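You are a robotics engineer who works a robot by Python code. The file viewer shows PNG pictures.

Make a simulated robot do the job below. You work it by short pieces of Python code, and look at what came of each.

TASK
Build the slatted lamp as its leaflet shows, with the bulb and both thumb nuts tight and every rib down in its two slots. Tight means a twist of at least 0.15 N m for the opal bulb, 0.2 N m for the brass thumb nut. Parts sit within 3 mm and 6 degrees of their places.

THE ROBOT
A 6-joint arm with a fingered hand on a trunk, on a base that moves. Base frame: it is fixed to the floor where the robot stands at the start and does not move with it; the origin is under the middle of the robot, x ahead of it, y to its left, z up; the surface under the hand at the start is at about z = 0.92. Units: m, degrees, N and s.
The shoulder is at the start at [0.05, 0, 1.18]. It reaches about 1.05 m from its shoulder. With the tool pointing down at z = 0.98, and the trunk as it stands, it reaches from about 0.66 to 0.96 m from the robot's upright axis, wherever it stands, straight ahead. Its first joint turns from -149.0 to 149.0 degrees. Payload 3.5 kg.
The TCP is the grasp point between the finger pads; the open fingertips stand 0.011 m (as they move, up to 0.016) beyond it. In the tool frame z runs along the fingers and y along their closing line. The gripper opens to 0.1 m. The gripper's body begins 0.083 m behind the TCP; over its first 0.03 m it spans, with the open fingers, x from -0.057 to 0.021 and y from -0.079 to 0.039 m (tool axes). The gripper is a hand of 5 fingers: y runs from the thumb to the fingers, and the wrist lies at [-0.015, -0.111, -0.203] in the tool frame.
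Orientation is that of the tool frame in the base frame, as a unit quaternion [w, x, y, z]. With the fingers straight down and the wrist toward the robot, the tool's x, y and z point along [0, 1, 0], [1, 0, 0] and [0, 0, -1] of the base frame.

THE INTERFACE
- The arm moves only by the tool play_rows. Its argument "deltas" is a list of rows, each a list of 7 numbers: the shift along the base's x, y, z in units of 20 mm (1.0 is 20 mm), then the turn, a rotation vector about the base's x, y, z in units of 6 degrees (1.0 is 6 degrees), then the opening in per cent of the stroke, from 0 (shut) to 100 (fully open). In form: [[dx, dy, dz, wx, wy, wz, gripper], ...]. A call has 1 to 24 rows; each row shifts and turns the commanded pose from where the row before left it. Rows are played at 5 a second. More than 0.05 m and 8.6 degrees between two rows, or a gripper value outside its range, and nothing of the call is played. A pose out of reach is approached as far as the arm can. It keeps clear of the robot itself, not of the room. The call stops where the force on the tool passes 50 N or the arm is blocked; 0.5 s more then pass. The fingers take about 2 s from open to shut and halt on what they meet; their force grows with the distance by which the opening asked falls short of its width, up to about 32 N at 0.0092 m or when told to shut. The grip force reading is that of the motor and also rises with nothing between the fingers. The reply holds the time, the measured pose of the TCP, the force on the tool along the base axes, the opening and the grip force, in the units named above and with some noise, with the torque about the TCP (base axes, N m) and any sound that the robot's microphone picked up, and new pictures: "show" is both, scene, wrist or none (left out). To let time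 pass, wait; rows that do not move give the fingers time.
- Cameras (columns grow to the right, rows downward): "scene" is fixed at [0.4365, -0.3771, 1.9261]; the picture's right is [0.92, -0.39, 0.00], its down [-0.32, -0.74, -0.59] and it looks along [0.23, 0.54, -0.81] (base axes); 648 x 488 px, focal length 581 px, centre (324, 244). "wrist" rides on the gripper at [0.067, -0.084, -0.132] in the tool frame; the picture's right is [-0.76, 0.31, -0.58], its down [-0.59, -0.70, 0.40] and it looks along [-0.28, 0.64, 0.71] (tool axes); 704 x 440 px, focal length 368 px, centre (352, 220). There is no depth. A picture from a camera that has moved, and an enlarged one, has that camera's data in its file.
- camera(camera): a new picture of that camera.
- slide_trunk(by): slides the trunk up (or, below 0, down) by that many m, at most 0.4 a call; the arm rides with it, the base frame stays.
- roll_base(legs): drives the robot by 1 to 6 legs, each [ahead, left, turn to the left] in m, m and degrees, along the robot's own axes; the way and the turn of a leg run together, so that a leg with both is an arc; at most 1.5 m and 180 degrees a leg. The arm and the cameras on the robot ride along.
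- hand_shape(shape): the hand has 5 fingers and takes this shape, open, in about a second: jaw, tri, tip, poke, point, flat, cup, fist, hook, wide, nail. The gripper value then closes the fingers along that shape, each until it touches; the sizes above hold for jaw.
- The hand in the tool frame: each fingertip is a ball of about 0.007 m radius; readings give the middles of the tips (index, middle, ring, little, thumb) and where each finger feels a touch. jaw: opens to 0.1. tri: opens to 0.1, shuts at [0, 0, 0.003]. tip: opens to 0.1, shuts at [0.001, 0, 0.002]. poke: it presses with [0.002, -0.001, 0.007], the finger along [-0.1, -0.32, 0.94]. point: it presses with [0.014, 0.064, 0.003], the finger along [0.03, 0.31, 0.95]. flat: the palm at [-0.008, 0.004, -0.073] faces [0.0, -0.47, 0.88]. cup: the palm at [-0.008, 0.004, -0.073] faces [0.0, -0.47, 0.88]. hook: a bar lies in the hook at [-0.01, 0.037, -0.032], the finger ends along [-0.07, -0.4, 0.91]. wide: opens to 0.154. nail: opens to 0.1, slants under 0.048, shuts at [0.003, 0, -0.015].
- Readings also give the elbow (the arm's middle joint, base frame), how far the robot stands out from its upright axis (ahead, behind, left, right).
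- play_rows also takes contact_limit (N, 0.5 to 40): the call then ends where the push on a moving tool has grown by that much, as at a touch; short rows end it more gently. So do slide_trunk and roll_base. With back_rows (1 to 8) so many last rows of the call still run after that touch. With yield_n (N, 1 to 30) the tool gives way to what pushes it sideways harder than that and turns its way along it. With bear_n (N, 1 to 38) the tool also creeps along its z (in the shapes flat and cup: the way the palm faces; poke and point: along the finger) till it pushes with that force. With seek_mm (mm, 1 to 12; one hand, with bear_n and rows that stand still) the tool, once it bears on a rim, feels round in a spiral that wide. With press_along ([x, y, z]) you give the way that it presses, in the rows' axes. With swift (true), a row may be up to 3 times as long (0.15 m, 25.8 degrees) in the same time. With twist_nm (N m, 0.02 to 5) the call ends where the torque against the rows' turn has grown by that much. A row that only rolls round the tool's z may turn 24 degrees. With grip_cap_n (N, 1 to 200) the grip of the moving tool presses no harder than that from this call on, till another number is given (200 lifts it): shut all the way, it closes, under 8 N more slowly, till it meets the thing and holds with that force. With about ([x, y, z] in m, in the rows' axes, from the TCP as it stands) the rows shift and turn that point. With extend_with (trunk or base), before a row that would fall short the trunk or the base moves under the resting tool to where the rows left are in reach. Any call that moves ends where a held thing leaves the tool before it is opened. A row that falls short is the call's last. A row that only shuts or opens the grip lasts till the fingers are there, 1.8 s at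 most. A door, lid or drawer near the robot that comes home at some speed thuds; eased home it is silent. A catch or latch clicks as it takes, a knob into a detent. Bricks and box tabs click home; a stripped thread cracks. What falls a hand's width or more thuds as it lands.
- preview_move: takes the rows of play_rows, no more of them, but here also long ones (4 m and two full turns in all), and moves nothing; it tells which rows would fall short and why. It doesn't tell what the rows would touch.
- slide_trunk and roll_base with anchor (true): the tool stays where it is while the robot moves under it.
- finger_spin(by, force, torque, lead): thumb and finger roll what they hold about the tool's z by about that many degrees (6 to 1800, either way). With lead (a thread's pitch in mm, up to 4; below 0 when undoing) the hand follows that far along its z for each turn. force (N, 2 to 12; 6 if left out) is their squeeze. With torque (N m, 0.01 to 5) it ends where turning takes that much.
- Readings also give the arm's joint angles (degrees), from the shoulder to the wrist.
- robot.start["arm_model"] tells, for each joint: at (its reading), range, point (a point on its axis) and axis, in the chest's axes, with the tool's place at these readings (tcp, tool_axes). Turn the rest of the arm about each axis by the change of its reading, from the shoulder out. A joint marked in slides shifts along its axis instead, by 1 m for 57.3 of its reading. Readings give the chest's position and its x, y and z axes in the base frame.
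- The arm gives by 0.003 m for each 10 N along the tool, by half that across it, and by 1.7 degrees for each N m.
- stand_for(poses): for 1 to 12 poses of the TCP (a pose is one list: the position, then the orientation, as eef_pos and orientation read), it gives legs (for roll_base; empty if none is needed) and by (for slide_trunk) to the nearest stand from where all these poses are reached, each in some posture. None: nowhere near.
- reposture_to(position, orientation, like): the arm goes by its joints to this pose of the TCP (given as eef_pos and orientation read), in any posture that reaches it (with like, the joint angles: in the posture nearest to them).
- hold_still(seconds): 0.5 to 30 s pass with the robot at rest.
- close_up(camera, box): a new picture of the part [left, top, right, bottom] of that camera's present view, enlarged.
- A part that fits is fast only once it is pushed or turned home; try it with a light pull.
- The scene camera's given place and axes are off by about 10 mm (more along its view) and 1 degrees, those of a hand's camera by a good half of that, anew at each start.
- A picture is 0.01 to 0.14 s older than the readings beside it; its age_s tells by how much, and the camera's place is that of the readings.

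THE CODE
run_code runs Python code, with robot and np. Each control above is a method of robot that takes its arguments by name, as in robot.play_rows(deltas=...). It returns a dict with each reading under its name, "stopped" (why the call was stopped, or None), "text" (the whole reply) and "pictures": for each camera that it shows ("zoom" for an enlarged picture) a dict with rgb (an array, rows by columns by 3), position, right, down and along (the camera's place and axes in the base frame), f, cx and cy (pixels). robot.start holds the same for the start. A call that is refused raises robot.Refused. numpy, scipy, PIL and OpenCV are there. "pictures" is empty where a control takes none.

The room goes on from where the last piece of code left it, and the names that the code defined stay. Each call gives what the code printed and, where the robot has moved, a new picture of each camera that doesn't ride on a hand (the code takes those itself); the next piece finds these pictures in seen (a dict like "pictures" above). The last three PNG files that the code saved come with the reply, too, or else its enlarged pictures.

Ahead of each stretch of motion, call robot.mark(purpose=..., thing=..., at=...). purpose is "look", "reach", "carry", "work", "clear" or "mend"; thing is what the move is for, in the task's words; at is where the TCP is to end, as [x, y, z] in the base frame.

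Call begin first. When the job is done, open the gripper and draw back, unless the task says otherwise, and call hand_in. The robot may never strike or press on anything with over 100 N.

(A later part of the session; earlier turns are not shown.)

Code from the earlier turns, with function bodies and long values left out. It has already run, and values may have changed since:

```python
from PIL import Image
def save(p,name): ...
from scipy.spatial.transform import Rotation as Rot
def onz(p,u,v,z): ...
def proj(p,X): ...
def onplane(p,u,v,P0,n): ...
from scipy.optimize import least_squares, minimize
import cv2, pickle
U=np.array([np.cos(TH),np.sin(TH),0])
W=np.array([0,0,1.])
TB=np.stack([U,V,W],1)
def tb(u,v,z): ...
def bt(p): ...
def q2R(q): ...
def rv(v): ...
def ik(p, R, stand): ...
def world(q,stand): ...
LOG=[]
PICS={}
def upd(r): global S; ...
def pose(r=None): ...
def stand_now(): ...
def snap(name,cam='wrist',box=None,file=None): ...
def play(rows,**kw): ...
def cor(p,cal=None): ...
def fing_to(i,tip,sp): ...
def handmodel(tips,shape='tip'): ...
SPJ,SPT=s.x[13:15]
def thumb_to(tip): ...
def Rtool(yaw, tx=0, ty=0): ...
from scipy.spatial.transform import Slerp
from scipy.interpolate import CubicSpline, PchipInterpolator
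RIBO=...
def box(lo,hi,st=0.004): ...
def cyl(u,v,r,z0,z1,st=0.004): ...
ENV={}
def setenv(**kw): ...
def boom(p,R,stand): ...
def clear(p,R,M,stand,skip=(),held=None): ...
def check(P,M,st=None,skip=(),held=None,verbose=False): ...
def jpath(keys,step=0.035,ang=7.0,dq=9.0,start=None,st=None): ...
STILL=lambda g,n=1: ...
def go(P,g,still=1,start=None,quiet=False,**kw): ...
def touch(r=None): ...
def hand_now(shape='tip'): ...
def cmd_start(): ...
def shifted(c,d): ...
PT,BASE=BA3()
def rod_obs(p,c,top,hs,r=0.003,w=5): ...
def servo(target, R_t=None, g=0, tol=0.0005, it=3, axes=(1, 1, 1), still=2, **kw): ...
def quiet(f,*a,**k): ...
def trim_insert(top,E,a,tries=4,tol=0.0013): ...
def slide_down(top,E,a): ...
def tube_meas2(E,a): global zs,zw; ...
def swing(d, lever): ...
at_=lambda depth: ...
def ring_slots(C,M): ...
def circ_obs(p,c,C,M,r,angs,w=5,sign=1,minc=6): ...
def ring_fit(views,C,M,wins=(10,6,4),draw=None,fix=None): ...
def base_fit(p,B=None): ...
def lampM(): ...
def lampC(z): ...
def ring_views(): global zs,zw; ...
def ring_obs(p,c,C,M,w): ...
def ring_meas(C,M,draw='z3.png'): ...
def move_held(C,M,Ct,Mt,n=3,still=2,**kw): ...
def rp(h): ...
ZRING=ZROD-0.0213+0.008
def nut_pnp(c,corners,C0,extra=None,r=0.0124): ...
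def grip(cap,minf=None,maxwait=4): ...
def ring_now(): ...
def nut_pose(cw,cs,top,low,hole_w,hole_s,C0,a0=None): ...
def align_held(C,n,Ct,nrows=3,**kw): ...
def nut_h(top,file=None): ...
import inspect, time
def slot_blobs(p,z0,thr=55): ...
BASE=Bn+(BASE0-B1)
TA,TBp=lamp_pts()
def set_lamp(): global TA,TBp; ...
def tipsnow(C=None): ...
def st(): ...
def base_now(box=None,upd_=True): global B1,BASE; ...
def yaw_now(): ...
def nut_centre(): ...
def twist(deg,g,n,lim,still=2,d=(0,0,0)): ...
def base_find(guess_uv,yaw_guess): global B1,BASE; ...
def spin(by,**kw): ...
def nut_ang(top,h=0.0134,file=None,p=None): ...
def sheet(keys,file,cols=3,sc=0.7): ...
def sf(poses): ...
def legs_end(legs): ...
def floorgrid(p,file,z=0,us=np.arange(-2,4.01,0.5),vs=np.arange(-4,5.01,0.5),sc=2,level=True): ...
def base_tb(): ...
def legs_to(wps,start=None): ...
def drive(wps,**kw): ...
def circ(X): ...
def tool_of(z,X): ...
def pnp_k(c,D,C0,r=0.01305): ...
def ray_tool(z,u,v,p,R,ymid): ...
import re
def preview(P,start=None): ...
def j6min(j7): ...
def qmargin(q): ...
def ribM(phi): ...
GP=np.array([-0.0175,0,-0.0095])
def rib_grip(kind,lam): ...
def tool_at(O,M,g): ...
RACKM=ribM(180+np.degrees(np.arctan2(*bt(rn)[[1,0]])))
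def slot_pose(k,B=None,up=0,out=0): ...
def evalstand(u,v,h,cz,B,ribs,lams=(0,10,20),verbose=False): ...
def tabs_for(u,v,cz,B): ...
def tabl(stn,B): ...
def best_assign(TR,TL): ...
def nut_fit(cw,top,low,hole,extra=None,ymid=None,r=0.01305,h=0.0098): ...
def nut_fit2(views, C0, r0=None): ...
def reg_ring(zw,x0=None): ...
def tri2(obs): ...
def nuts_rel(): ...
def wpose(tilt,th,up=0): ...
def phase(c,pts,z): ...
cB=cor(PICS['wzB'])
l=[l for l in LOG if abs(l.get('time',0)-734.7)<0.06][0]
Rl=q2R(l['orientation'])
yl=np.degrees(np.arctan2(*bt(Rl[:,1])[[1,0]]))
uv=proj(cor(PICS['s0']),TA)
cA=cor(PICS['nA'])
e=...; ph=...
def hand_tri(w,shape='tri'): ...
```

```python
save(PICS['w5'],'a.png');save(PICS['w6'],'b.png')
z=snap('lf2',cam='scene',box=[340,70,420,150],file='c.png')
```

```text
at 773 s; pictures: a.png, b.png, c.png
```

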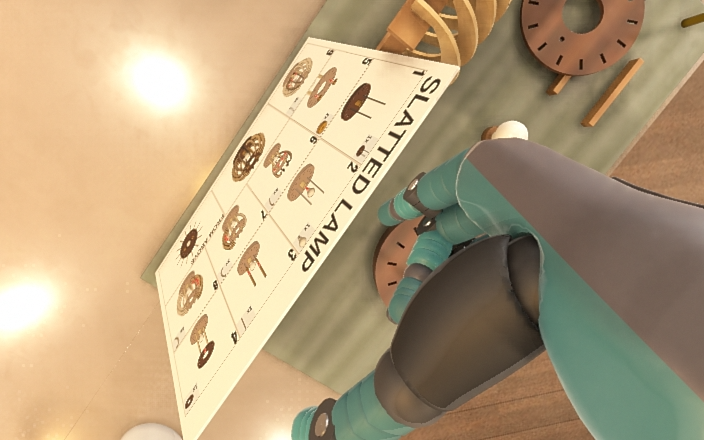

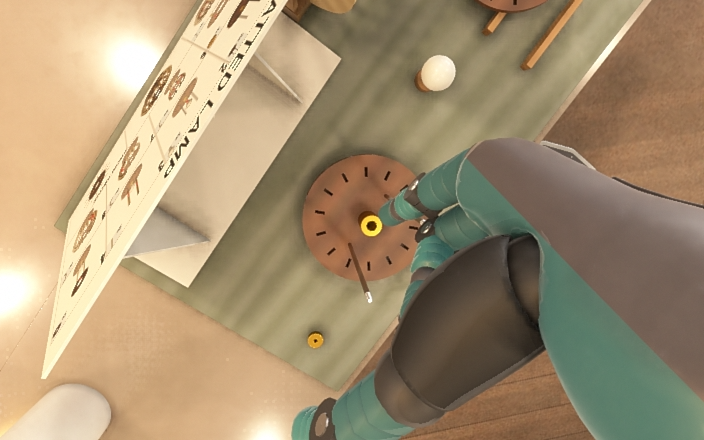

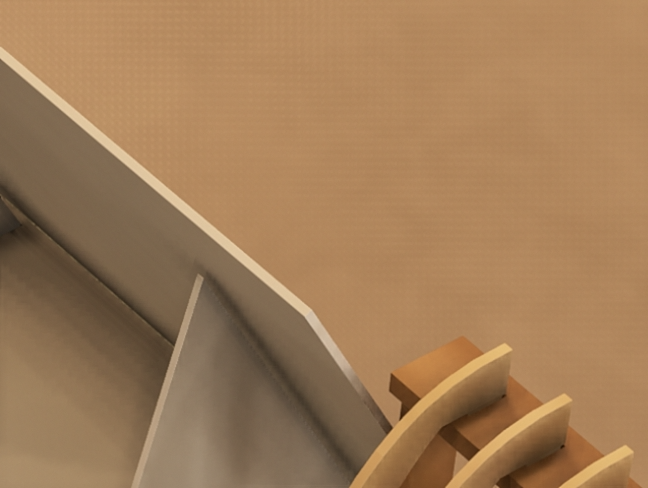

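```python
a,e=tri2([(cor(PICS['lf2']),309,313),(cor(PICS['w5']),459,68)]);print(bt(a),e)
b,e=tri2([(cor(PICS['lf']),194,38),(cor(PICS['w6']),44,378)]);print(bt(b),e)
c_=onz(cor(PICS['w5']),308,38,0.934);d_=onz(cor(PICS['w5']),155,272,0.934);print(bt(c_),bt(d_))
LF=[a,b,d_,c_]
s,t=np.meshgrid(np.linspace(0,1,110),np.linspace(0,1,90));s=s.ravel()[:,None];t=t.ravel()[:,None]
sheet_=(a*(1-s)+b*s)*(1-t)+(c_*(1-s)+d_*s)*t
def fin(v,u0,ut,zt,u1):
    s,t=np.meshgrid(np.linspace(0,1,50),np.linspace(0,1,50));m=(s+t<=1).ravel();s=s.ravel()[m,None];t=t.ravel()[m,None]
    return tb(u0,v,0.934)+s*(tb(ut,v,zt)-tb(u0,v,0.934))+t*(tb(u1,v,0.934)-tb(u0,v,0.934))
setenv(leaflet=np.r_[sheet_,fin(0.2539,0.8756,0.9316,1.138,1.04),fin(0.5105,0.868,0.9286,1.134,1.037),box([0.858,0.168,0.93],[1.04,0.59,0.934],0.006)])
```

```text
[0.9046 0.1685 1.1963] 0.7736441436691398
[0.8959 0.5891 1.1945] 0.529675678658594
[1.0549 0.1726 0.934 ] [1.0458 0.5912 0.934 ]
at 773 s; pictures: none, as the robot has not moved
```

```python
def mk_stand(u,v,cz=1.18,h=16): s=tb(u,v,0);return [s[0],s[1],h+12.2,cz]
def marg(stn,k,i,kind,lam):
    g=rib_grip(kind,lam);O=PT[f'rib{i}']
    a=min(qmargin(ik(*tool_at(O+W*dz,RACKM,g),stn)[0]) for dz in (0,0.045));b=min(qmargin(ik(*tool_at(*slot_pose(k,None,up,out),g),stn)[0]) for up,out in ((0,0),(0.035,0.02)))
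    return a,b
SEQ=[(0,1,'A'),(0,14,'B'),(1,1,'A'),(1,2,'A'),(2,2,'A'),(2,3,'A'),(3,3,'A'),(13,13,'B'),(12,12,'B'),(11,11,'B'),(4,4,'A'),(5,5,'A'),(6,6,'A'),(7,7,'A'),(7,10,'B'),(8,9,'B'),(9,8,'B'),(10,7,'B')]
for (u,v,cz) in [(0.168,-0.033,1.18),(0.168,-0.033,1.212),(0.165,-0.12,1.212),(0.165,-0.2,1.212),(0.165,0.08,1.212)]:
    stn=mk_stand(u,v,cz);out=[]
    for k,i,kind in SEQ:
        m=[(min(marg(stn,k,i,kind,l)),l) for l in range(-15,36,5)];b=max(m,key=lambda t:min(t[0],8)-0.01*abs(t[1]-10));out.append(f'{k}{kind}{i}:{b[0]:.0f}@{b[1]}')
    print(u,v,cz,' '.join(out))
```

```text
0.168 -0.033 1.18 0A1:-8@10 0B14:-4@-15 1A1:-2@20 1A2:-2@20 2A2:7@25 2A3:7@25 3A3:13@30 13B13:5@-10 12B12:20@10 11B11:13@10 4A4:12@30 5A5:0@20 6A6:-5@20 7A7:-4@25 7B10:3@25 8B9:6@0 9B8:4@-5 10B7:4@0
0.168 -0.033 1.212 0A1:-6@10 0B14:-1@-15 1A1:-0@15 1A2:-0@20 2A2:10@25 2A3:10@25 3A3:10@25 13B13:7@-10 12B12:22@10 11B11:11@10 4A4:9@25 5A5:-2@15 6A6:-5@15 7A7:-4@20 7B10:4@20 8B9:6@0 9B8:3@-5 10B7:3@-5
0.165 -0.12 1.212 0A1:-6@5 0B14:1@-15 1A1:-1@15 1A2:-1@15 2A2:6@20 2A3:6@20 3A3:11@25 13B13:11@10 12B12:18@10 11B11:17@10 4A4:11@25 5A5:10@25 6A6:4@20 7A7:3@25 7B10:10@30 8B9:13@10 9B8:9@5 10B7:9@10
0.165 -0.2 1.212 0A1:-8@-10 0B14:0@-10 1A1:-4@0 1A2:-5@0 2A2:0@10 2A3:-1@10 3A3:7@25 13B13:10@5 12B12:14@10 11B11:13@10 4A4:12@25 5A5:12@25 6A6:11@25 7A7:10@25 7B10:9@30 8B9:11@10 9B8:9@10 10B7:8@10
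0.165 0.08 1.212 0A1:-6@15 0B14:-4@-15 1A1:3@20 1A2:3@20 2A2:9@25 2A3:10@25 3A3:10@25 13B13:-1@-10 12B12:19@10 11B11:8@25 4A4:-7@35 5A5:-14@5 6A6:-13@10 7A7:-12@20 7B10:-3@5 8B9:1@-15 9B8:-6@-15 10B7:-8@-15
at 773 s; pictures: none, as the robot has not moved
```

```python
def outline_pts(O_=None,st=0.002):
    O_=RIBO if O_ is None else O_;out=[]
    for a,b in zip(O_,np.roll(O_,-1,0)):
        n=max(1,int(np.linalg.norm(b-a)/st));out.append(a+np.outer(np.arange(n)/n,b-a))
    return np.concatenate(out)
def rib_cloud(st=0.002,fill=True):
    e=outline_pts(st=st)
    if fill:
        G=np.stack(np.meshgrid(np.arange(-0.09,0.001,0.0025),np.arange(-0.23,0.001,0.0025)),-1).reshape(-1,2);poly=(RIBO*1000).astype(np.float32)
        e=np.r_[e,G[[cv2.pointPolygonTest(poly,(float(x*1000),float(z*1000)),False)>0 for x,z in G]]]
    return np.r_[np.c_[e[:,0],0*e[:,0]+0.002,e[:,1]],np.c_[e[:,0],0*e[:,0]-0.002,e[:,1]]]
RCL=rib_cloud();RHELD=rib_cloud(0.005,False)
for i in range(1,15): setenv(**{f'rib{i}':PT[f'rib{i}']+RCL@RACKM.T})
def rib_grip(kind,lam,gp=None):
    gp=GP if gp is None else np.array(gp);Rg=np.diag([1,-1,-1.]) if kind=='B' else np.diag([-1,1,-1.]);Rg=rv([0,-lam,0])@Rg;return gp-Rg[:,2]*0.0033,Rg
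stn=mk_stand(0.165,0.08,1.212)
for kind,lam,i in (('A',22,1),('A',22,3),('B',5,14)):
  for gp in ([-0.0205,0,-0.0075],[-0.0205,0,-0.009],[-0.0205,0,-0.0105]):
    g=rib_grip(kind,lam,gp);p,R=tool_at(PT[f'rib{i}'],RACKM,g);sk=tuple(f'rib{j}' for j in (range(1,i+1) if kind=='A' else range(i,15)))
    print(kind,lam,i,gp[2],[clear(p+R[:,1]*dy,R,hand_tri(w),stn,skip=sk) for w,dy in ((0.004,0),(0.012,0),(0.012,0.0015))])
set_lamp();a_=bt(TA);b_=bt(TBp)
def set_lamp2():
    set_lamp();a_=bt(TA);b_=bt(TBp);setenv(nutA=cyl(a_[0],a_[1],0.013,1.158,1.169),nutB=cyl(b_[0],b_[1],0.013,1.158,1.169),ring=np.r_[cyl(BASE[0]/1000,BASE[1]/1000,0.0875,1.147,ZRING,0.002),cyl(BASE[0]/1000,BASE[1]/1000,0.0875,1.1469,1.147,0.003)])
set_lamp2()
setenv(holder=cyl(0.746,0.113,0.014,0.93,0.965),sticks=np.r_[box([0.63,-0.115,0.93],[0.65,0.015,0.947]),box([0.71,-0.115,0.93],[0.73,0.015,0.947])],pegs=np.r_[cyl(0.609,-0.207,0.003,0.93,0.955),cyl(0.699,-0.207,0.003,0.93,0.955)])
for k in (2,4):
    O,M=slot_pose(k);setenv(tmp=O+RCL@M.T);g=rib_grip('A',22,[-0.0205,0,-0.009]);p,R=tool_at(*slot_pose(3),g);print(k,[clear(p,R,hand_tri(w),stn,skip=('ring',)) for w in (0.004,0.012)],clear(p,R,hand_tri(0.012),stn,skip=('tmp',)))
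setenv(tmp=None)
```

```text
A 22 1 -0.0075 [(-0.0009, 'rib2', 't2'), (-0.0027, 'rib2', 't2'), (-0.0016, 'rib2', 't2')]
A 22 1 -0.009 [(-0.0019, 'rib2', 't2'), (-0.0035, 'rib2', 't2'), (-0.0028, 'rib2', 't2')]
A 22 1 -0.0105 [(-0.0031, 'rib2', 't1'), (-0.0046, 'rib2', 't2'), (-0.0041, 'rib2', 't2')]
A 22 3 -0.0075 [(-0.001, 'rib4', 't2'), (-0.0028, 'rib4', 't2'), (-0.0017, 'rib4', 't2')]
A 22 3 -0.009 [(-0.002, 'rib4', 't2'), (-0.0036, 'rib4', 't2'), (-0.0028, 'rib4', 't2')]
A 22 3 -0.0105 [(-0.0031, 'rib4', 't1'), (-0.0046, 'rib4', 't2'), (-0.0041, 'rib4', 't2')]
B 5 14 -0.0075 [(-0.0012, 'rib13', 't2'), (-0.0029, 'rib13', 't2'), (-0.0019, 'rib13', 't2')]
B 5 14 -0.009 [(-0.0023, 'rib13', 't2'), (-0.0037, 'rib13', 't2'), (-0.0033, 'rib13', 't2')]
B 5 14 -0.0105 [(-0.0037, 'rib13', 't1'), (-0.0051, 'rib13', 't2'), (-0.0045, 'rib13', 't2')]
2 [(0.0045, 'tmp', 'f11'), (0.0017, 'tmp', 'f11')] (0.0012, 'ring', 'f02')
4 [(0.0072, 'tmp', 't1'), (0.0052, 'tmp', 't1')] (0.0012, 'ring', 'f02')
at 773 s; pictures: none, as the robot has not moved
```

```python
uv=proj(cor(PICS['s0']),pose()[0]+W*0.012);z=snap('th',cam='scene',box=[uv[0]-32,uv[1]-24,uv[0]+32,uv[1]+24]);c=cor(z);p,R=pose()
ft=np.array(S['fingertips']);M,l=hand_now('tip');im=np.asarray(z['rgb']).copy()
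T=thumb_to(ft[4]);print((T*1000).round(1))
for P_,r_ in zip(T[1:],(0.0105,0.009,0.007)):
    X=p+R@P_;q=proj(c,X);cv2.circle(im,(int(q[0]),int(q[1])),int(r_*c['f']/((X-c['position'])@c['along'])),(255,255,0),1);cv2.circle(im,(int(q[0]),int(q[1])),2,(255,0,0),-1)
Image.fromarray(im).save('a.png')
zw=snap('thw',box=[280,200,580,420]);c=cor(zw);im=np.asarray(zw['rgb']).copy()
for T_,rr in ((T,(0.0105,0.009,0.007)),(fing_to(0,ft[0],SPT),(0.009,0.0075,0.007))):
  for P_,r_ in zip(T_[1:],rr):
    X=p+R@P_;q=proj(c,X);cv2.circle(im,(int(q[0]),int(q[1])),int(r_*c['f']/((X-c['position'])@c['along'])),(255,255,0),1);cv2.circle(im,(int(q[0]),int(q[1])),2,(255,0,0),-1)
Image.fromarray(im).save('b.png')
```

```text
[[  0.  -19.  -87. ]
 [  0.1 -38.2 -42.5]
 [  0.2 -36.5 -12.5]
 [  0.3 -22.7   3.3]]
at 773 s; pictures: a.png, b.png
```

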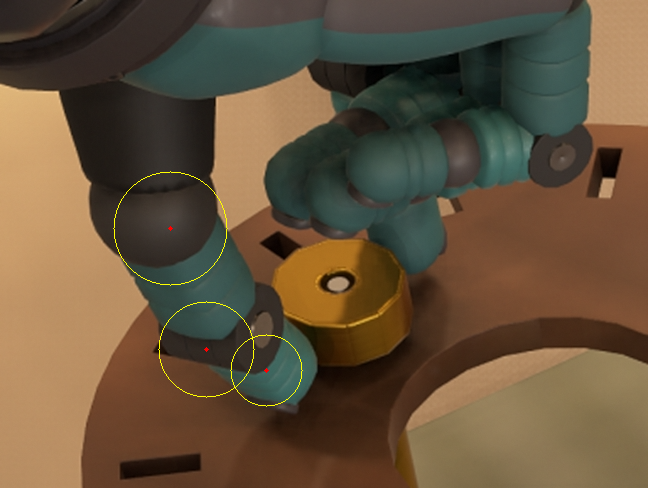

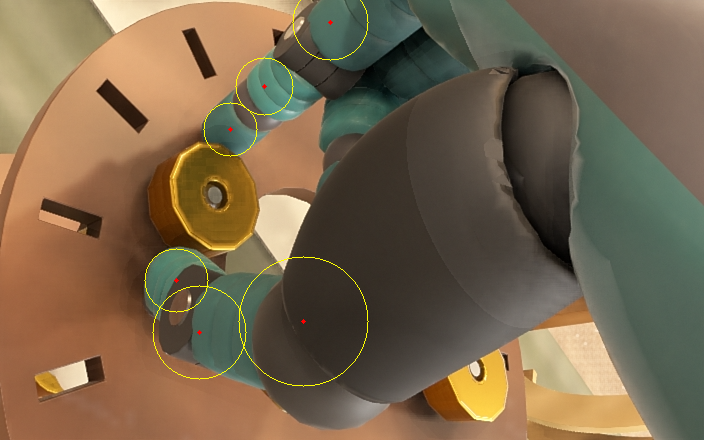

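```python
cs=cor(PICS['th']);cw=cor(PICS['thw']);tip=p+R@ft[4]
offs=np.array([278,372])-proj(cs,tip)
s=least_squares(lambda x:np.r_[(proj(cs,p+R@np.array([-x[2],x[0],x[1]])/1000)+offs-[262,328])/5,(proj(cw,p+R@np.array([x[2],x[0],x[1]])/1000)-[181,305])/5],[-33,-14,8]);print(s.x,s.fun,ft[4]*1000)
```

```text
[-39.5148 -26.4947  14.2096] [-1.0676  0.0634 -0.4615 -0.8492] [  0.3 -22.7   3.3]
at 773 s; pictures: none, as the robot has not moved
```

```python
for hw in (8,9.5,11):
    s=least_squares(lambda x:np.r_[(proj(cs,p+R@np.array([-hw,x[0],x[1]])/1000)+offs-[262,328])/5,(proj(cw,p+R@np.array([hw,x[0],x[1]])/1000)-[181,305])/5],[-33,-14]);print(hw,s.x,s.fun)
    print('  wrist only',(R.T@(onplane(cw,181,305,p+R[:,0]*hw/1000,R[:,0])-p)*1000).round(1),'scene only',(R.T@(onplane(cs,*(np.array([262,328])-offs),p-R[:,0]*hw/1000,R[:,0])-p)*1000).round(1))
```

```text
8 [-34.3394 -17.9843] [-1.3499  1.6318  1.4154 -1.4313]
  wrist only [  8.  -35.5 -16.3] scene only [ -8.  -32.2 -18.3]
9.5 [-35.6003 -20.0216] [-1.2858  1.278   0.9755 -1.2856]
  wrist only [  9.5 -36.7 -19.1] scene only [ -9.5 -33.7 -20.1]
11 [-36.8544 -22.0701] [-1.2191  0.9088  0.5271 -1.1428]
  wrist only [ 11.  -37.9 -21.8] scene only [-11.  -35.1 -21.8]
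at 773 s; pictures: none, as the robot has not moved
```

```python
_thumb0=thumb_to
def thumb_to(tip):
    P_=_thumb0(tip).copy();P_[2]+=[0,0.001,-0.005];P_[1]+=[0,0,-0.003];return P_
GP=np.array([-0.0205,0,-0.008])
c0=cmd_start();p,R=c0
robot.mark(purpose='clear',thing='brass thumb nut',at=list(map(float,p+W*0.035)))
r=go([(p+W*0.008,R),(p+W*0.022,R),(p+W*0.035,R)],31,still=0,start=c0)
r=upd(robot.hand_shape(shape='tri'))
g=rib_grip('A',22);pg,Rg=tool_at(PT['rib1'],RACKM,g)
robot.mark(purpose='reach',thing='rib',at=list(map(float,pg)))
r=upd(robot.slide_trunk(by=0.03));print(S['chest position'],bt(pose()[0]))
r=drive([(0.16,0.075,16)])
c0=cmd_start();pre=(pg-Rg[:,2]*0.02,Rg)
P=jpath([(tb(0.80,0.28,1.25),Rtool(55)@rv([0,0,0])),(pg-Rg[:,2]*0.06,Rg),pre],step=0.035,start=c0)
check(P,hand_tri(0.06));check(P[-4:],hand_tri(0.012));print(preview(P+[(pg,Rg)],c0)['text'][:200])
```

```text
t 773.8 stop None at [0.6624 0.3978 1.2026] err mm [ 1.2 -2.   0.2] deg [0. 0. 0.] F [ 0.9  0.2 -0.8] w 0.0275 gf 0.1
[0.1696, 0.0028, 1.2093] [0.6597 0.399  1.2328]
t 777.3 None base [ 0.162  0.072 16.   ] want (0.16, 0.075, 16) w 0.0993 gf 0.1 []
n 17 qmin [-26.2 104.3   4.   -9.1 -89.8 -99. ] qmax [ 21.1 114.1  12.   39.  -79.5  15.5] dq 8.5 clear (0.0067, 'leaflet', 'f02') at 16
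n 4 qmin [ 19.6 104.3  10.8  37.6 -89.8 -99. ] qmax [ 21.1 110.1  12.   39.  -87.2 -87.8] dq 8.2 clear (0.0083, 'leaflet', 'f01') at 3
would fall short: row 12, 13, 14, 15 (row 12: the arm would meet the robot's body; short by 0.013 m and 3.0 degrees; another posture of the arm reaches the last pose; with extend_with the robot looks
at 777 s; pictures: scene
```

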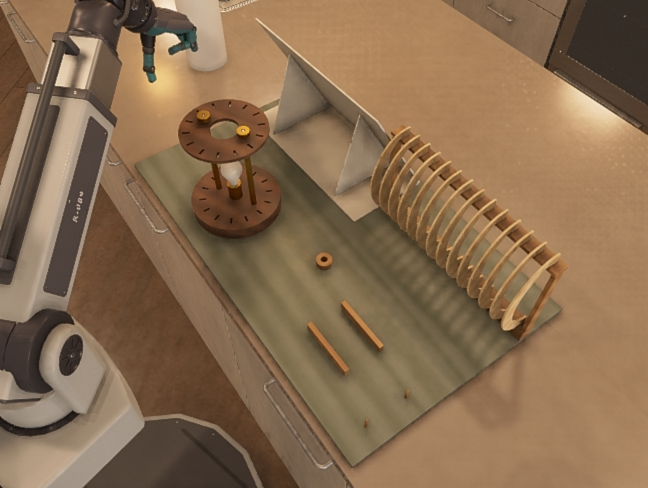

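```python
stn=stand_now();J7S=np.arange(-120,-35,5);TAB={}
for j5 in (15,30,42):
    out=[]
    for j7 in J7S:
        j6s=np.r_[-70,np.arange(-80,-115.1,-1.6)]
        P=[world([0,105,0,10,j5,j6,j7],stn) for j6 in j6s]
        t=preview(P)['text'];m=re.search(r'rows? (\d+)',t)
        out.append(round(float(j6s[max(0,int(m.group(1))-2)]),1) if (m and 'every row' not in t) else -115)
    TAB[j5]=out;print(j5,out)
print(J7S)
```

```text
15 [-115, -115, -107.2, -100.8, -97.6, -94.4, -92.8, -91.2, -89.6, -89.6, -88.0, -89.6, -91.2, -96.0, -104.0, -115, -115]
30 [-115, -115, -108.8, -102.4, -99.2, -96.0, -92.8, -89.6, -88.0, -88.0, -86.4, -89.6, -92.8, -99.2, -105.6, -115, -115]
42 [-115, -115, -112.0, -105.6, -99.2, -96.0, -91.2, -89.6, -86.4, -86.4, -88.0, -91.2, -94.4, -99.2, -105.6, -112.0, -115]
[-120 -115 -110 -105 -100  -95  -90  -85  -80  -75  -70  -65  -60  -55  -50  -45  -40]
at 777 s; pictures: scene
```

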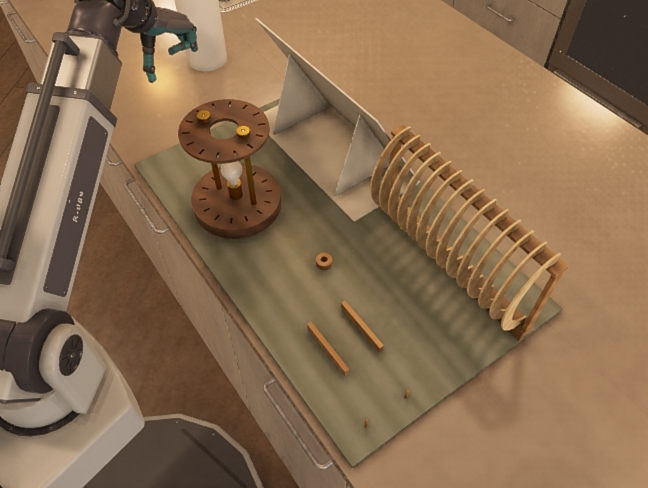

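```python
from scipy import ndimage
from scipy.sparse import lil_matrix
from scipy.interpolate import CubicSpline
J6T=np.max([TAB[k] for k in TAB],0)+1.5;J6T[J6T<-113]=-115
def j6min(j7): return np.interp(j7,J7S,J6T)
GL=np.array([0.40,-0.40,0.90]);GS=0.004;GN=(200,290,110)
def field(skip=()):
    occ=np.ones(GN,bool)
    for k,t in ENV.items():
        if k in skip: continue
        I=np.round((t.data@TB-GL)/GS).astype(int);m=((I>=0)&(I<GN)).all(1);occ[tuple(I[m].T)]=False
    return (ndimage.distance_transform_edt(occ)*GS).astype(np.float32)
def dist(F,X):
    I=(X@TB-GL)/GS;Ic=np.clip(I,0,np.array(GN)-1);return ndimage.map_coordinates(F,Ic.T,order=1)+np.linalg.norm(I-Ic,axis=1)*GS
def full(q): return np.r_[q[:2],0,q[2:]]
def thin(M,st=0.006):
    X=M[0];keep=[]
    for i in range(len(X)):
        if all(np.linalg.norm(X[i,:3]-X[j,:3])+X[i,3]-X[j,3]>st for j in keep): keep.append(i)
    return X[keep]
def optimise(fix0,keys,fix1,Mh,held=None,F=None,N=14,cl=0.018,stn=None,foot=None,mq=3.0,it=25,verbose=True):
    # fix0/fix1: lists of fixed poses at the start/end; keys: seed poses between
    stn=stn or stand_now();sel=[0,1,3,4,5,6];Q0=np.array([ik(*P_,stn)[0][sel] for P_ in fix0]);Q1=np.array([ik(*P_,stn)[0][sel] for P_ in fix1])
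    K=[fix0[-1]]+list(keys)+[fix1[0]];Qk=np.array([ik(*P_,stn)[0][sel] for P_ in K])
    T=np.r_[0,np.cumsum([np.linalg.norm(b[0]-a[0])/0.04+abs(qb-qa)[3:].max()/12 for a,b,qa,qb in zip(K,K[1:],Qk,Qk[1:])])]
    x0=PchipInterpolator(T,Qk)(np.linspace(0,T[-1],N+2)[1:-1]);H=thin(Mh);H=H if held is None else np.r_[H,np.c_[held,np.zeros(len(held))]]
    foot=np.zeros(3) if foot is None else foot;cache={}
    def feat(q):
        k=q.tobytes()
        if k not in cache:
            p,R=world(full(q),stn);B=boom(p,R,stn)[-14:];d=np.r_[dist(F,p+H[:,:3]@R.T)-H[:,3],dist(F,B[:,:3])-B[:,3]]
            pen=np.maximum(0,cl-d);cache[k]=(np.r_[p/0.03,(p+R@foot)/0.05,q[3:]/12],np.sqrt((pen**2).sum()+1e-12)/0.002,d.min(),max(0,mq-qmargin(full(q)))*1.5)
        return cache[k]
    n0,n1=len(Q0),len(Q1)
    def f(x):
        Q=np.r_[Q0,x.reshape(-1,6),Q1];Fe=[feat(q) for q in Q];Y=np.array([a[0] for a in Fe]);Qm=(Q[n0-1:-n1]+Q[n0:len(Q)-n1+1])/2;Fm=[feat(q) for q in Qm]
        mid=np.array([a[1] for a in Fm]);mid[[0,-1]]*=0.3
        return np.r_[np.diff(Y,axis=0).ravel()*0.6,np.diff(Y,2,axis=0).ravel()*1.5,[a[1] for a in Fe[n0:-n1]],mid,[a[3] for a in Fe[n0:-n1]],[a[3] for a in Fm]]
    s=least_squares(f,x0.ravel(),max_nfev=it,x_scale=np.tile([2,2,1.5,5,5,5],N),diff_step=None,jac=lambda x:numjac(f,x))
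    Q=np.r_[Q0,s.x.reshape(-1,6),Q1]
    if verbose: print('opt cost',round(s.cost,1),'clear mm',[int(feat(q)[2]*1000) for q in Q])
    return [world(full(q),stn) for q in Q],Q,s.cost
def numjac(f,x,h=0.05):
    f0=f(x);J=np.empty((len(f0),len(x)))
    for i in range(len(x)):
        y=x.copy();y[i]+=h;J[:,i]=(f(y)-f0)/h
    return J
def timed(P,step=0.035,ang=7.5,dq=10,stn=None,r0=2.0,r1=2.5,slow=None):
    # resample a list of poses along a spline at an even pace; slow: function(p)->speed factor
    stn=stn or stand_now();Q=np.array([ik(*P_,stn)[0] for P_ in P]);T=np.r_[0,np.cumsum([np.linalg.norm(b[0]-a[0])/step+abs(qb-qa)[4:].max()/dq*0.5+1e-3 for a,b,qa,qb in zip(P,P[1:],Q,Q[1:])])]
    sp=PchipInterpolator(T,bt(np.array([a[0] for a in P])));sl=Slerp(T,Rot.from_matrix(np.array([a[1] for a in P])));sq=PchipInterpolator(T,Q)
    ts=np.linspace(0,T[-1],300);X=sp(ts)@TB.T;Rs=sl(ts);Qs=sq(ts)
    ds=np.maximum.reduce([np.linalg.norm(np.diff(X,axis=0),axis=1)/step,np.degrees((Rs[1:]*Rs[:-1].inv()).magnitude())/ang,abs(np.diff(Qs,axis=0))[:,4:].max(1)/dq])
    if slow: ds=ds/np.array([slow(x) for x in X[1:]])
    cs=np.r_[0,np.cumsum(ds)];n=int(np.ceil(cs[-1]+(r0+r1)/2));i=np.arange(n)+0.5;w=np.minimum(1,np.minimum(i/max(r0,1e-6),(n-i)/max(r1,1e-6)))
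    t=np.clip(np.interp(np.cumsum(w)/w.sum()*cs[-1],cs,ts),0,T[-1]);return list(zip(sp(t)@TB.T,sl(t).as_matrix()))
t0=time.time();F=field();print(time.time()-t0)
c0=cmd_start()
Pw,Q,cst=optimise([c0],[(tb(0.80,0.28,1.25),Rtool(55))],[(pg-Rg[:,2]*0.04,Rg),(pg-Rg[:,2]*0.02,Rg)],hand_tri(0.03),F=F,N=9);print(time.time()-t0)
P=timed(Pw);Qs,Cl=check(P,hand_tri(0.03));print([round(qmargin(q)) for q in Qs]);print(preview(P+[(pg,Rg)],c0)['text'][:100])
```

```text
2.1868896484375
opt cost 10.3 clear mm [85, 67, 66, 73, 78, 70, 54, 42, 31, 20, 9, 5]
6.304427146911621
n 17 qmin [-28.  104.2   3.4 -11.4 -88.  -99. ] qmax [ 21.  114.8  12.   39.  -73.7  17.2] dq 9.5 clear (0.0073, 'leaflet', 'f02') at 16
[15, 14, 14, 14, 14, 15, 16, 18, 20, 23, 13, 7, 3, 4, 6, 8, 8]
every row is in reach
fingertips at the last pose, as now bent (base frame): [[0.872, 0.389, 1.165],
at 777 s; pictures: scene
```

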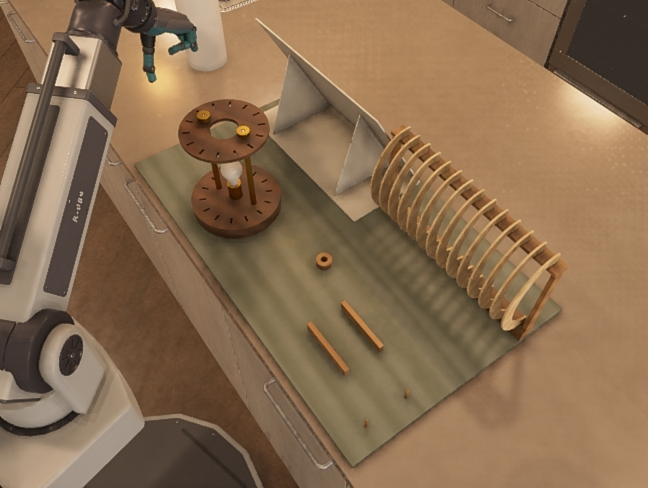

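```python
r=go(P,13,still=3,start=c0);touch()
z=snap('w',file='w.png');c=cor(z)
def draw_rib(im,c,O,M,col=(0,255,255),O_=None):
    e=outline_pts(O_,0.003)
    for y in (0.002,-0.002):
        X=O+np.c_[e[:,0],0*e[:,0]+y,e[:,1]]@M.T;ok=(X-c['position'])@c['along']>0.02
        for u_,v_ in proj(c,X[ok]): cv2.circle(im,(int(u_),int(v_)),1,col,-1)
    return im
z=snap('wz',box=[250,240,426,350]);im=np.asarray(z['rgb']).copy()
for i in (1,2): draw_rib(im,cor(z),PT[f'rib{i}'],RACKM)
Image.fromarray(im).save('a.png')
uv=proj(cor(PICS['s0']),pg);z=snap('sz',cam='scene',box=[uv[0]-40,uv[1]-35,uv[0]+40,uv[1]+25]);im=np.asarray(z['rgb']).copy()
for i in (1,2): draw_rib(im,cor(z),PT[f'rib{i}'],RACKM)
Image.fromarray(im).save('b.png')
```

```text
t 782.1 stop None at [0.9356 0.1408 1.1858] err mm [-0.3  0.3 -0.3] deg [ 0.18  0.18 -0.18] F [ 0.  -0.4  0.2] w 0.0149 gf 0.0
['mean force: [0.29, 0.01, 0.05]', 'ft_torque: [-0.02, -0.05, -0.01]', 'fingertips: [[0.0075, 0.0138, 0.0038], [-0.0094, 0.0133, 0.0037], [-0.0244, -0.0167, -0.0408], [-0.0332, -0.0164, -0.049], [-0.0001, -0.0147, 0.0027]]']
at 782 s; pictures: scene, w.png, a.png, b.png
```

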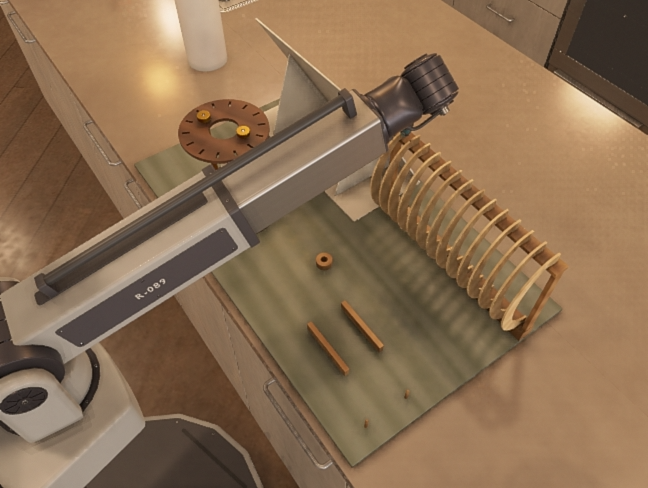

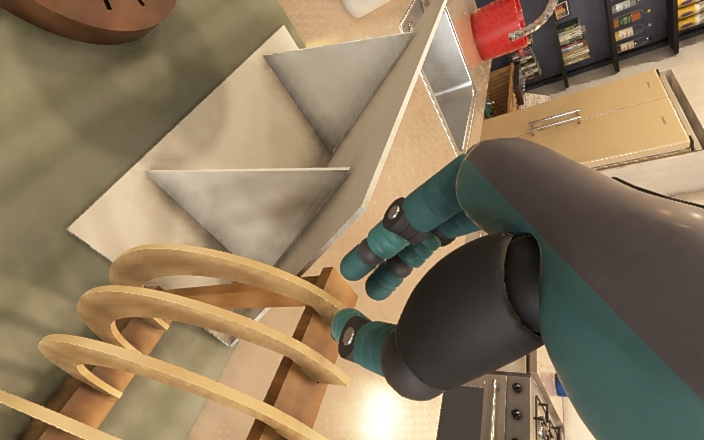

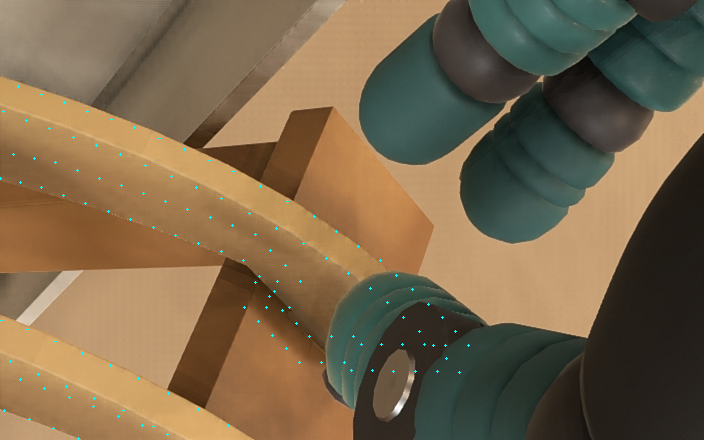

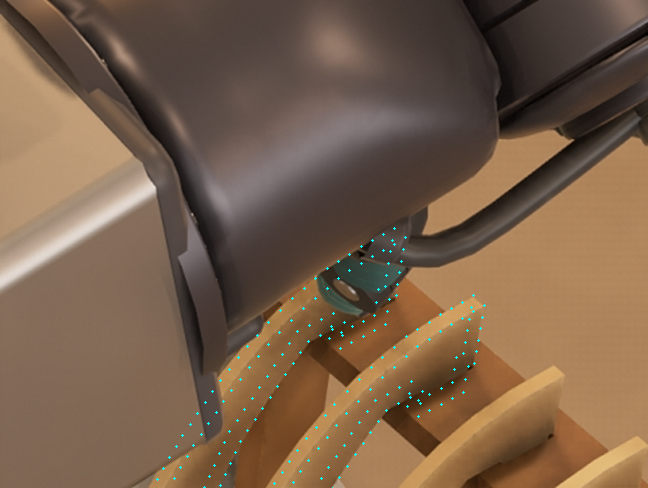

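```python
c0=cmd_start();print(bt(c0[0]),bt(pose()[0]),bt(pg-Rg[:,2]*0.02))
y=Rg[:,1]*0.001
P=[(pg-Rg[:,2]*h+y,Rg) for h in (0.018,0.014,0.009,0.004,0.001,0)]
r=go(P,9.5,still=1,start=((c0[0]+pose()[0])/2,c0[1]),contact_limit=4);touch()
assert not r['stopped']
r=play([list(map(float,np.r_[-y/0.02,0,0,0,0]))]+STILL(0,4),grip_cap_n=8);st();touch()
z=snap('wz',box=[250,240,426,350]);im=np.asarray(z['rgb']).copy()
for i in (1,2): draw_rib(im,cor(z),PT[f'rib{i}'],RACKM)
Image.fromarray(im).save('a.png')
```

```text
[0.9355 0.1405 1.1865] [0.9356 0.1408 1.1858] [0.9357 0.1405 1.1865]
t 783.6 stop None at [0.9442 0.1406 1.1678] err mm [ 1.1 -0.9 -0.2] deg [-0.17 -0.15  0.23] F [ 0.4 -0.5  0.4] w 0.0106 gf 0.0
['ft_torque: [-0.01, -0.01, -0.02]', 'fingertips: [[0.008, 0.0126, 0.0026], [-0.0082, 0.0119, 0.0018], [-0.0239, -0.0163, -0.0405], [-0.0332, -0.0164, -0.049], [0.0005, -0.0119, 0.0024]]']
t 785.1 None at [0.9435 0.1393 1.1681] F [ 0.4  0.4 -0.2] T [-0.03 -0.03  0.02] w 0.0044 gf 8.1 ['touch: [[0.007, 0.0044, 0.0024], [-0.0081, 0.0025, 0.004], -, -, [-0.0004, -0.0002, 0.0018]]']
['mean force: [0.28, 0.43, -0.19]', 'ft_torque: [-0.02, -0.03, 0.02]', 'fingertips: [[0.0082, 0.0095, 0.0028], [-0.008, 0.0079, 0.0037], [-0.0229, -0.018, -0.046], [-0.0304, -0.0167, -0.056], [0.0005, -0.006, 0.0023]]', 'touch: [[0.007, 0.0044, 0.0024], [-0.0081, 0.0025, 0.004], -, -, [-0.0004, -0.0002, 0.0018]]']
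at 785 s; pictures: scene, a.png
```

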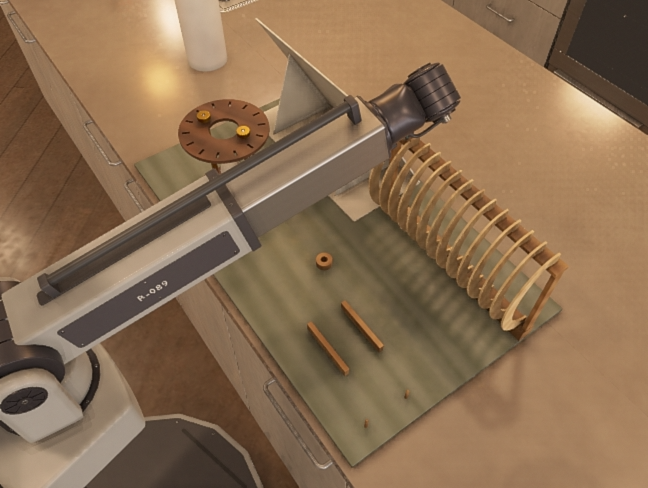

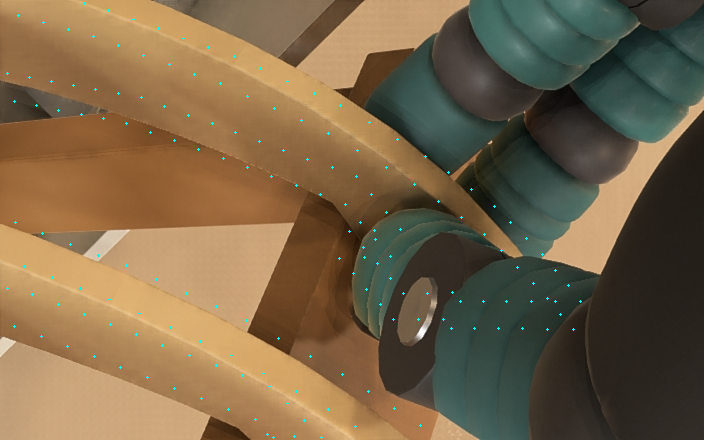

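```python
robot.mark(purpose='carry',thing='rib',at=list(map(float,tool_at(*slot_pose(3),g)[0])))
p,R=pose();GH=(RACKM.T@(p-PT['rib1']),RACKM.T@R)
rows=[[0,0,d/20,0,0,0,0] for d in (2,3,4,5,5,5,5,5,5,4)]+STILL(0,2)
r=play(rows,contact_limit=5);st();touch()
z=snap('w',file='w.png');im=np.asarray(z['rgb']).copy();p,R=pose();M_=R@GH[1].T;O_=p-M_@GH[0]
z=snap('wz',box=[40,200,400,425]);im=np.asarray(z['rgb']).copy();draw_rib(im,cor(z),O_,M_);Image.fromarray(im).save('a.png')
uv=proj(cor(PICS['s0']),O_-W*0.11-U*0.04);z=snap('sz',cam='scene',box=[uv[0]-60,uv[1]-45,uv[0]+60,uv[1]+45]);im=np.asarray(z['rgb']).copy();draw_rib(im,cor(z),O_,M_);Image.fromarray(im).save('b.png')
```

```text
t 787.6 None at [0.9444 0.142  1.2111] F [-0.2 -0.4  0.4] T [-0.01  0.02 -0.03] w 0.0013 gf 8.1 ['touch: [[0.0089, 0.0046, 0.0036], [-0.0075, 0.0018, 0.0039], -, -, [0.0006, -0.0016, 0.0031]]']
['mean force: [-0.11, -0.42, 0.38]', 'ft_torque: [-0.01, 0.02, -0.03]', 'fingertips: [[0.0077, 0.0108, 0.0034], [-0.0074, 0.0074, 0.0036], [-0.0227, -0.0191, -0.0551], [-0.0319, -0.017, -0.0623], [0.0009, -0.0062, 0.0017]]', 'touch: [[0.0089, 0.0046, 0.0036], [-0.0075, 0.0018, 0.0039], -, -, [0.0006, -0.0016, 0.0031]]']
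at 788 s; pictures: scene, w.png, a.png, b.png
```

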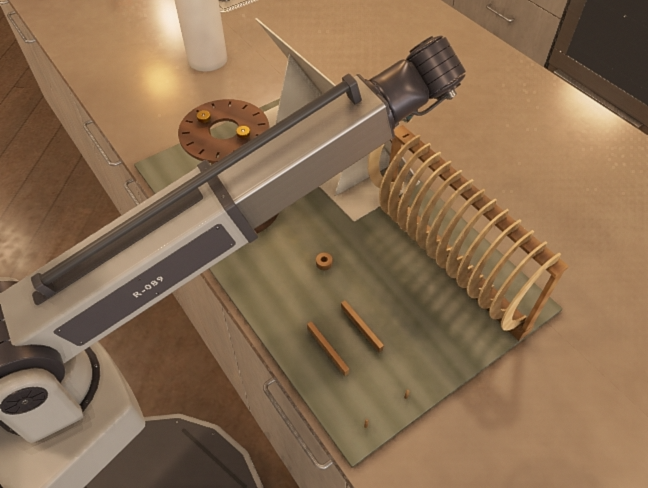

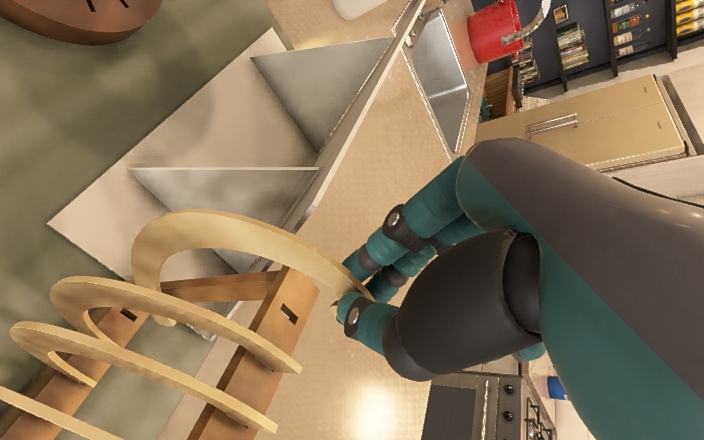

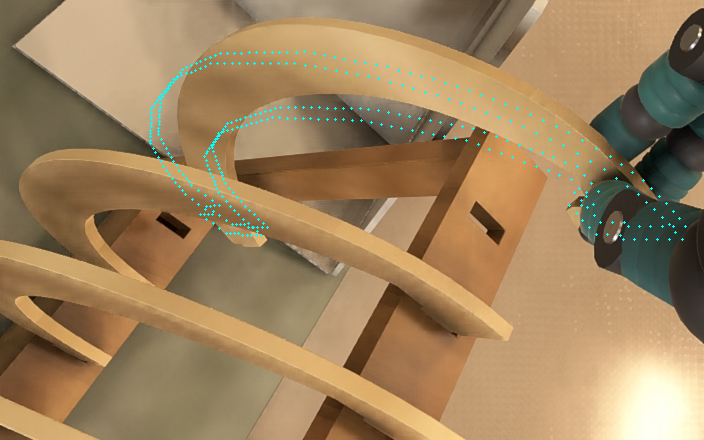

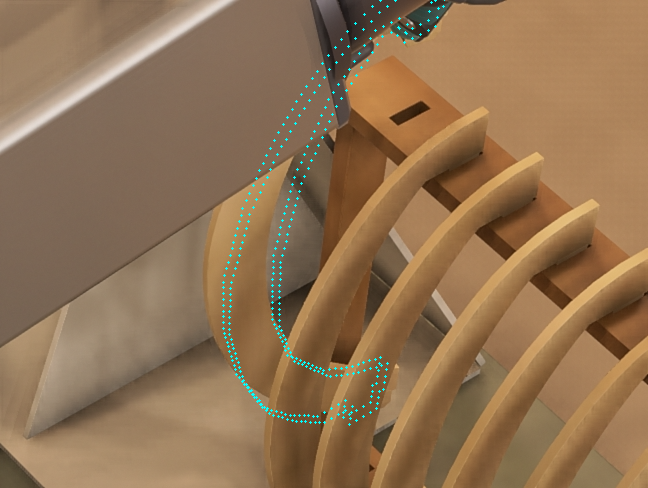

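```python
def contour(O_=None,st=0.003,skip_tabs=False):
    O_=RIBO if O_ is None else O_;P_=[];N_=[]
    area=np.sum(O_[:,0]*np.roll(O_[:,1],-1)-np.roll(O_[:,0],-1)*O_[:,1])
    for a,b in zip(O_,np.roll(O_,-1,0)):
        L=np.linalg.norm(b-a);n=max(1,int(round(L/st)));t=(b-a)/L;P_.append(a+np.outer((np.arange(n)+0.5)/n,b-a));N_.append(np.tile(np.array([t[1],-t[0]])*np.sign(area),(n,1)))
    P_=np.concatenate(P_);N_=np.concatenate(N_);return np.c_[P_[:,0],0*P_[:,0],P_[:,1]],np.c_[N_[:,0],0*N_[:,0],N_[:,1]]
def prep(z,x=None):
    c=cor(z) if x is None else shifted(cor(z),x);im=np.asarray(z['rgb']).astype(np.float32);c['im']=im;c['wrist']=z['cam']=='wrist'
    L=np.log(cv2.GaussianBlur(im,(0,0),0.9)+12);c['L']=np.dstack([L.mean(2)*0.7,(L[...,0]-L[...,1])*3.0,(L[...,1]-L[...,2])*2.0])
    b=cv2.GaussianBlur(im,(0,0),1.2);R_,G_,B_=b[...,0],b[...,1],b[...,2];sat=(R_-B_)/(R_+1);hue=(G_-B_)/(R_-B_+1e-3)
    c['rib']=((sat>0.36)&(sat<0.72)&(hue>0.47)&(hue<0.76)&(R_>70)).astype(np.float32)
    c['hand']=cv2.dilate((((G_>R_*1.05)&(B_>R_*0.95))|((sat<0.2)&(R_<150))).astype(np.uint8),np.ones((7,7),np.uint8)).astype(np.float32);return c
def samp(I,q):
    q=q.astype(np.float32)-0.5;return cv2.remap(I,np.ascontiguousarray(q[...,0]).reshape(q.shape[0],-1),np.ascontiguousarray(q[...,1]).reshape(q.shape[0],-1),cv2.INTER_LINEAR,borderMode=cv2.BORDER_REPLICATE).reshape(q.shape[:-1]+I.shape[2:])
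def silh(c,O,M,CN):
    X,N_=CN;cam=M.T@(c['position']-O);side=np.sign(cam[1]);vis=((cam-X)*N_).sum(1)>0
    Xl=X.copy();Xl[:,1]=np.where(vis,-side,side)*0.002;Xw=O+Xl@M.T;q=proj(c,Xw);T=np.c_[N_[:,2],0*N_[:,0],-N_[:,0]]
    t=proj(c,Xw+T@M.T*0.0005)-q;ln=np.linalg.norm(t,axis=1);g=np.c_[-t[:,1],t[:,0]]/ln[:,None];g*=np.sign(((proj(c,Xw+N_@M.T*0.0005)-q)*g).sum(1))[:,None]
    Hh,Ww=c['im'].shape[:2];ok=(q[:,0]>5)&(q[:,0]<Ww-5)&(q[:,1]>5)&(q[:,1]<Hh-5)&((Xw-c['position'])@c['along']>0.03)
    return Xl,q,g,ok,ln
def occluded(c,Xw,others):
    o=c['position'];occ=np.zeros(len(Xw),bool);D=Xw-o
    for zt in (ZRING,1.147):
        t=(zt-o[2])/D[:,2];Y=o+D*t[:,None];r_=np.linalg.norm((Y-lampC(zt))[:,:2],axis=1);occ|=(t>0)&(t<0.995)&(r_<0.089)&(r_>0.029)
    for O2,M2 in others:
        ol=M2.T@(o-O2);Dl=D@M2
        for yy in (-0.003,0.003):
            t=(yy-ol[1])/Dl[:,1];Y=ol+Dl*t[:,None];ix=np.clip(((Y[:,0]+0.1)*2000).astype(int),0,239);iz=np.clip(((Y[:,2]+0.24)*2000).astype(int),0,519);occ|=(t>0)&(t<0.99)&(RMASK[iz,ix]>0)
    return occ
def mkmask():
    m=np.zeros((520,240),np.uint8);cv2.fillPoly(m,[np.round((RIBO+[0.1,0.24])*2000).astype(np.int32)],1);return cv2.dilate(m,np.ones((5,5),np.uint8))
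RMASK=mkmask()
def rpose(O,M,x):  # x: shift mm (rib axes), turn deg (rib axes) about the pinch point
    M2=M@rv(x[3:]);return O+M@(GP+np.asarray(x[:3])/1000)-M2@GP,M2
def rib_search(views,O,M,others,rng=(5,3,6),stp=(0.5,0.5,1.5)):
    CN=contour(st=0.006);best=[];pre=[]
    for c in views:
        L=cv2.GaussianBlur(c['L'],(0,0),2.0);pre.append((L,cv2.GaussianBlur(c['rib'],(0,0),1.5)))
    okc=[~occluded(c,O+CN[0]@M.T,others) for c in views]
    for rx in np.arange(-rng[0],rng[0]+.01,stp[0]):
      for ry in np.arange(-rng[1],rng[1]+.01,stp[1]):
        for rz in np.arange(-rng[2],rng[2]+.01,stp[2]):
            O2,M2=rpose(O,M,[0,0,0,rx,ry,rz]);s=0
            for c,(L,rb),oc in zip(views,pre,okc):
                Xl,q,g,ok,ln=silh(c,O2,M2,CN);Q=np.stack([q-g*3.5,q+g*3.5],1);v=samp(L,Q);r_=samp(rb,Q)
                s+=(ok*oc*np.minimum(ln/np.median(ln),1)*(np.minimum(np.linalg.norm(v[:,0]-v[:,1],axis=1),0.35)/0.35*r_[:,0]+0.5*r_[:,0]-0.4*r_[:,1])).sum()
            best.append((s,rx,ry,rz))
    best.sort(reverse=True);return rpose(O,M,[0,0,0]+list(best[0][1:])),best[0]
def rib_obs(c,O,M,CN,w,others):
    Xl,q,g,ok,ln=silh(c,O,M,CN);ok&=~occluded(c,O+Xl@M.T,others);s=np.arange(-w-1,w+1.01,0.5);Q=q[:,None]+g[:,None]*s[None,:,None]
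    L=samp(c['L'],Q);d=np.linalg.norm(L[:,4:]-L[:,:-4],axis=2);s2=s[2:-2]
    rin=samp(c['rib'],Q-g[:,None]*3.5)[:,2:-2];hd=samp(c['hand'],Q).max(1)
    sc=d*(0.15+rin)*np.exp(-0.5*(s2/w)**2*1.0);i=sc.argmax(1);ar=np.arange(len(i));ok&=(i>0)&(i<len(s2)-1)&(d[ar,i]>0.07)&(rin[ar,i]>0.5)&(hd<0.5)&(ln>0.25*np.median(ln))
    i=np.clip(i,1,len(s2)-2);a,b,c_=d[ar,i-1],d[ar,i],d[ar,i+1];off=s2[i]+0.5*np.clip(0.5*(a-c_)/(a-2*b+c_-1e-9),-1,1)
    return Xl[ok],g[ok],(q+g*off[:,None])[ok],np.where(ok)[0]
def rib_fit(views,O,M,others=(),wins=(9,6,4,3),prior=(1.2,0.8,1.2,4,3,6),verbose=True):
    CN=contour();x=np.zeros(6)
    for w in wins:
        OB=[rib_obs(c,*rpose(O,M,x),CN,w,others) for c in views]
        def f(x):
            O2,M2=rpose(O,M,x);return np.concatenate([((proj(c,O2+X@M2.T)-E)*G).sum(1)/0.8 for c,(X,G,E,_) in zip(views,OB)]+[x/np.array(prior)*3])
        s=least_squares(f,x,loss='cauchy' if w<7 else 'soft_l1',f_scale=1.5);x=s.x
    if verbose: print('rib fit n',[len(o[0]) for o in OB],'med',np.median(abs(s.fun[:-6])*0.8).round(2),'x',x.round(2))
    return rpose(O,M,x)+(OB,)
def show_fit(views,O,M,OB,file,others=(),h=440):
    ims=[]
    for j,c in enumerate(views):
        im=c['im'].astype(np.uint8).copy();Xl,q,g,ok,ln=silh(c,O,M,contour(st=0.002))
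        for u_,v_ in q[ok]: im[int(v_),int(u_)]=(0,255,255);im[int(v_),int(u_)-1]=(0,255,255)
        if OB:
            for u_,v_ in OB[j][2]: cv2.circle(im,(int(u_),int(v_)),1,(255,0,0),-1)
        ims.append(cv2.resize(im,None,fx=h/im.shape[0],fy=h/im.shape[0]))
    Image.fromarray(np.concatenate(ims,1)).save(file)
def in_hand(O,M):
    p,R=pose();return M.T@(p-O),M.T@R
def from_hand(GH):
    p,R=pose();M=R@GH[1].T;return p-M@GH[0],M
INRACK=list(range(2,15));PLACED={}
def others(): return [(PT[f'rib{i}'],RACKM) for i in INRACK]+list(PLACED.values())
O,M=from_hand(GH);vw=prep(snap('wz',box=[90,180,400,374]))
t0=time.time();(O1,M1),b=rib_search([vw],*rpose(O,M,[0,0,0,0,0,-10]),others());print(b,time.time()-t0)
O2,M2,OB=rib_fit([vw],O1,M1,others());show_fit([vw],O2,M2,OB,'a.png');print(np.degrees(Rot.from_matrix(M.T@M2).as_rotvec()))
```

```text
(np.float64(66.3017010723178), np.float64(0.5), np.float64(-0.5), np.float64(-4.5)) 2.027120590209961
rib fit n [132] med 0.93 x [-3.19 -6.65  9.95  0.97 -0.39  1.39]
[  1.3668  -1.0558 -13.1115]
at 788 s; pictures: a.png
```

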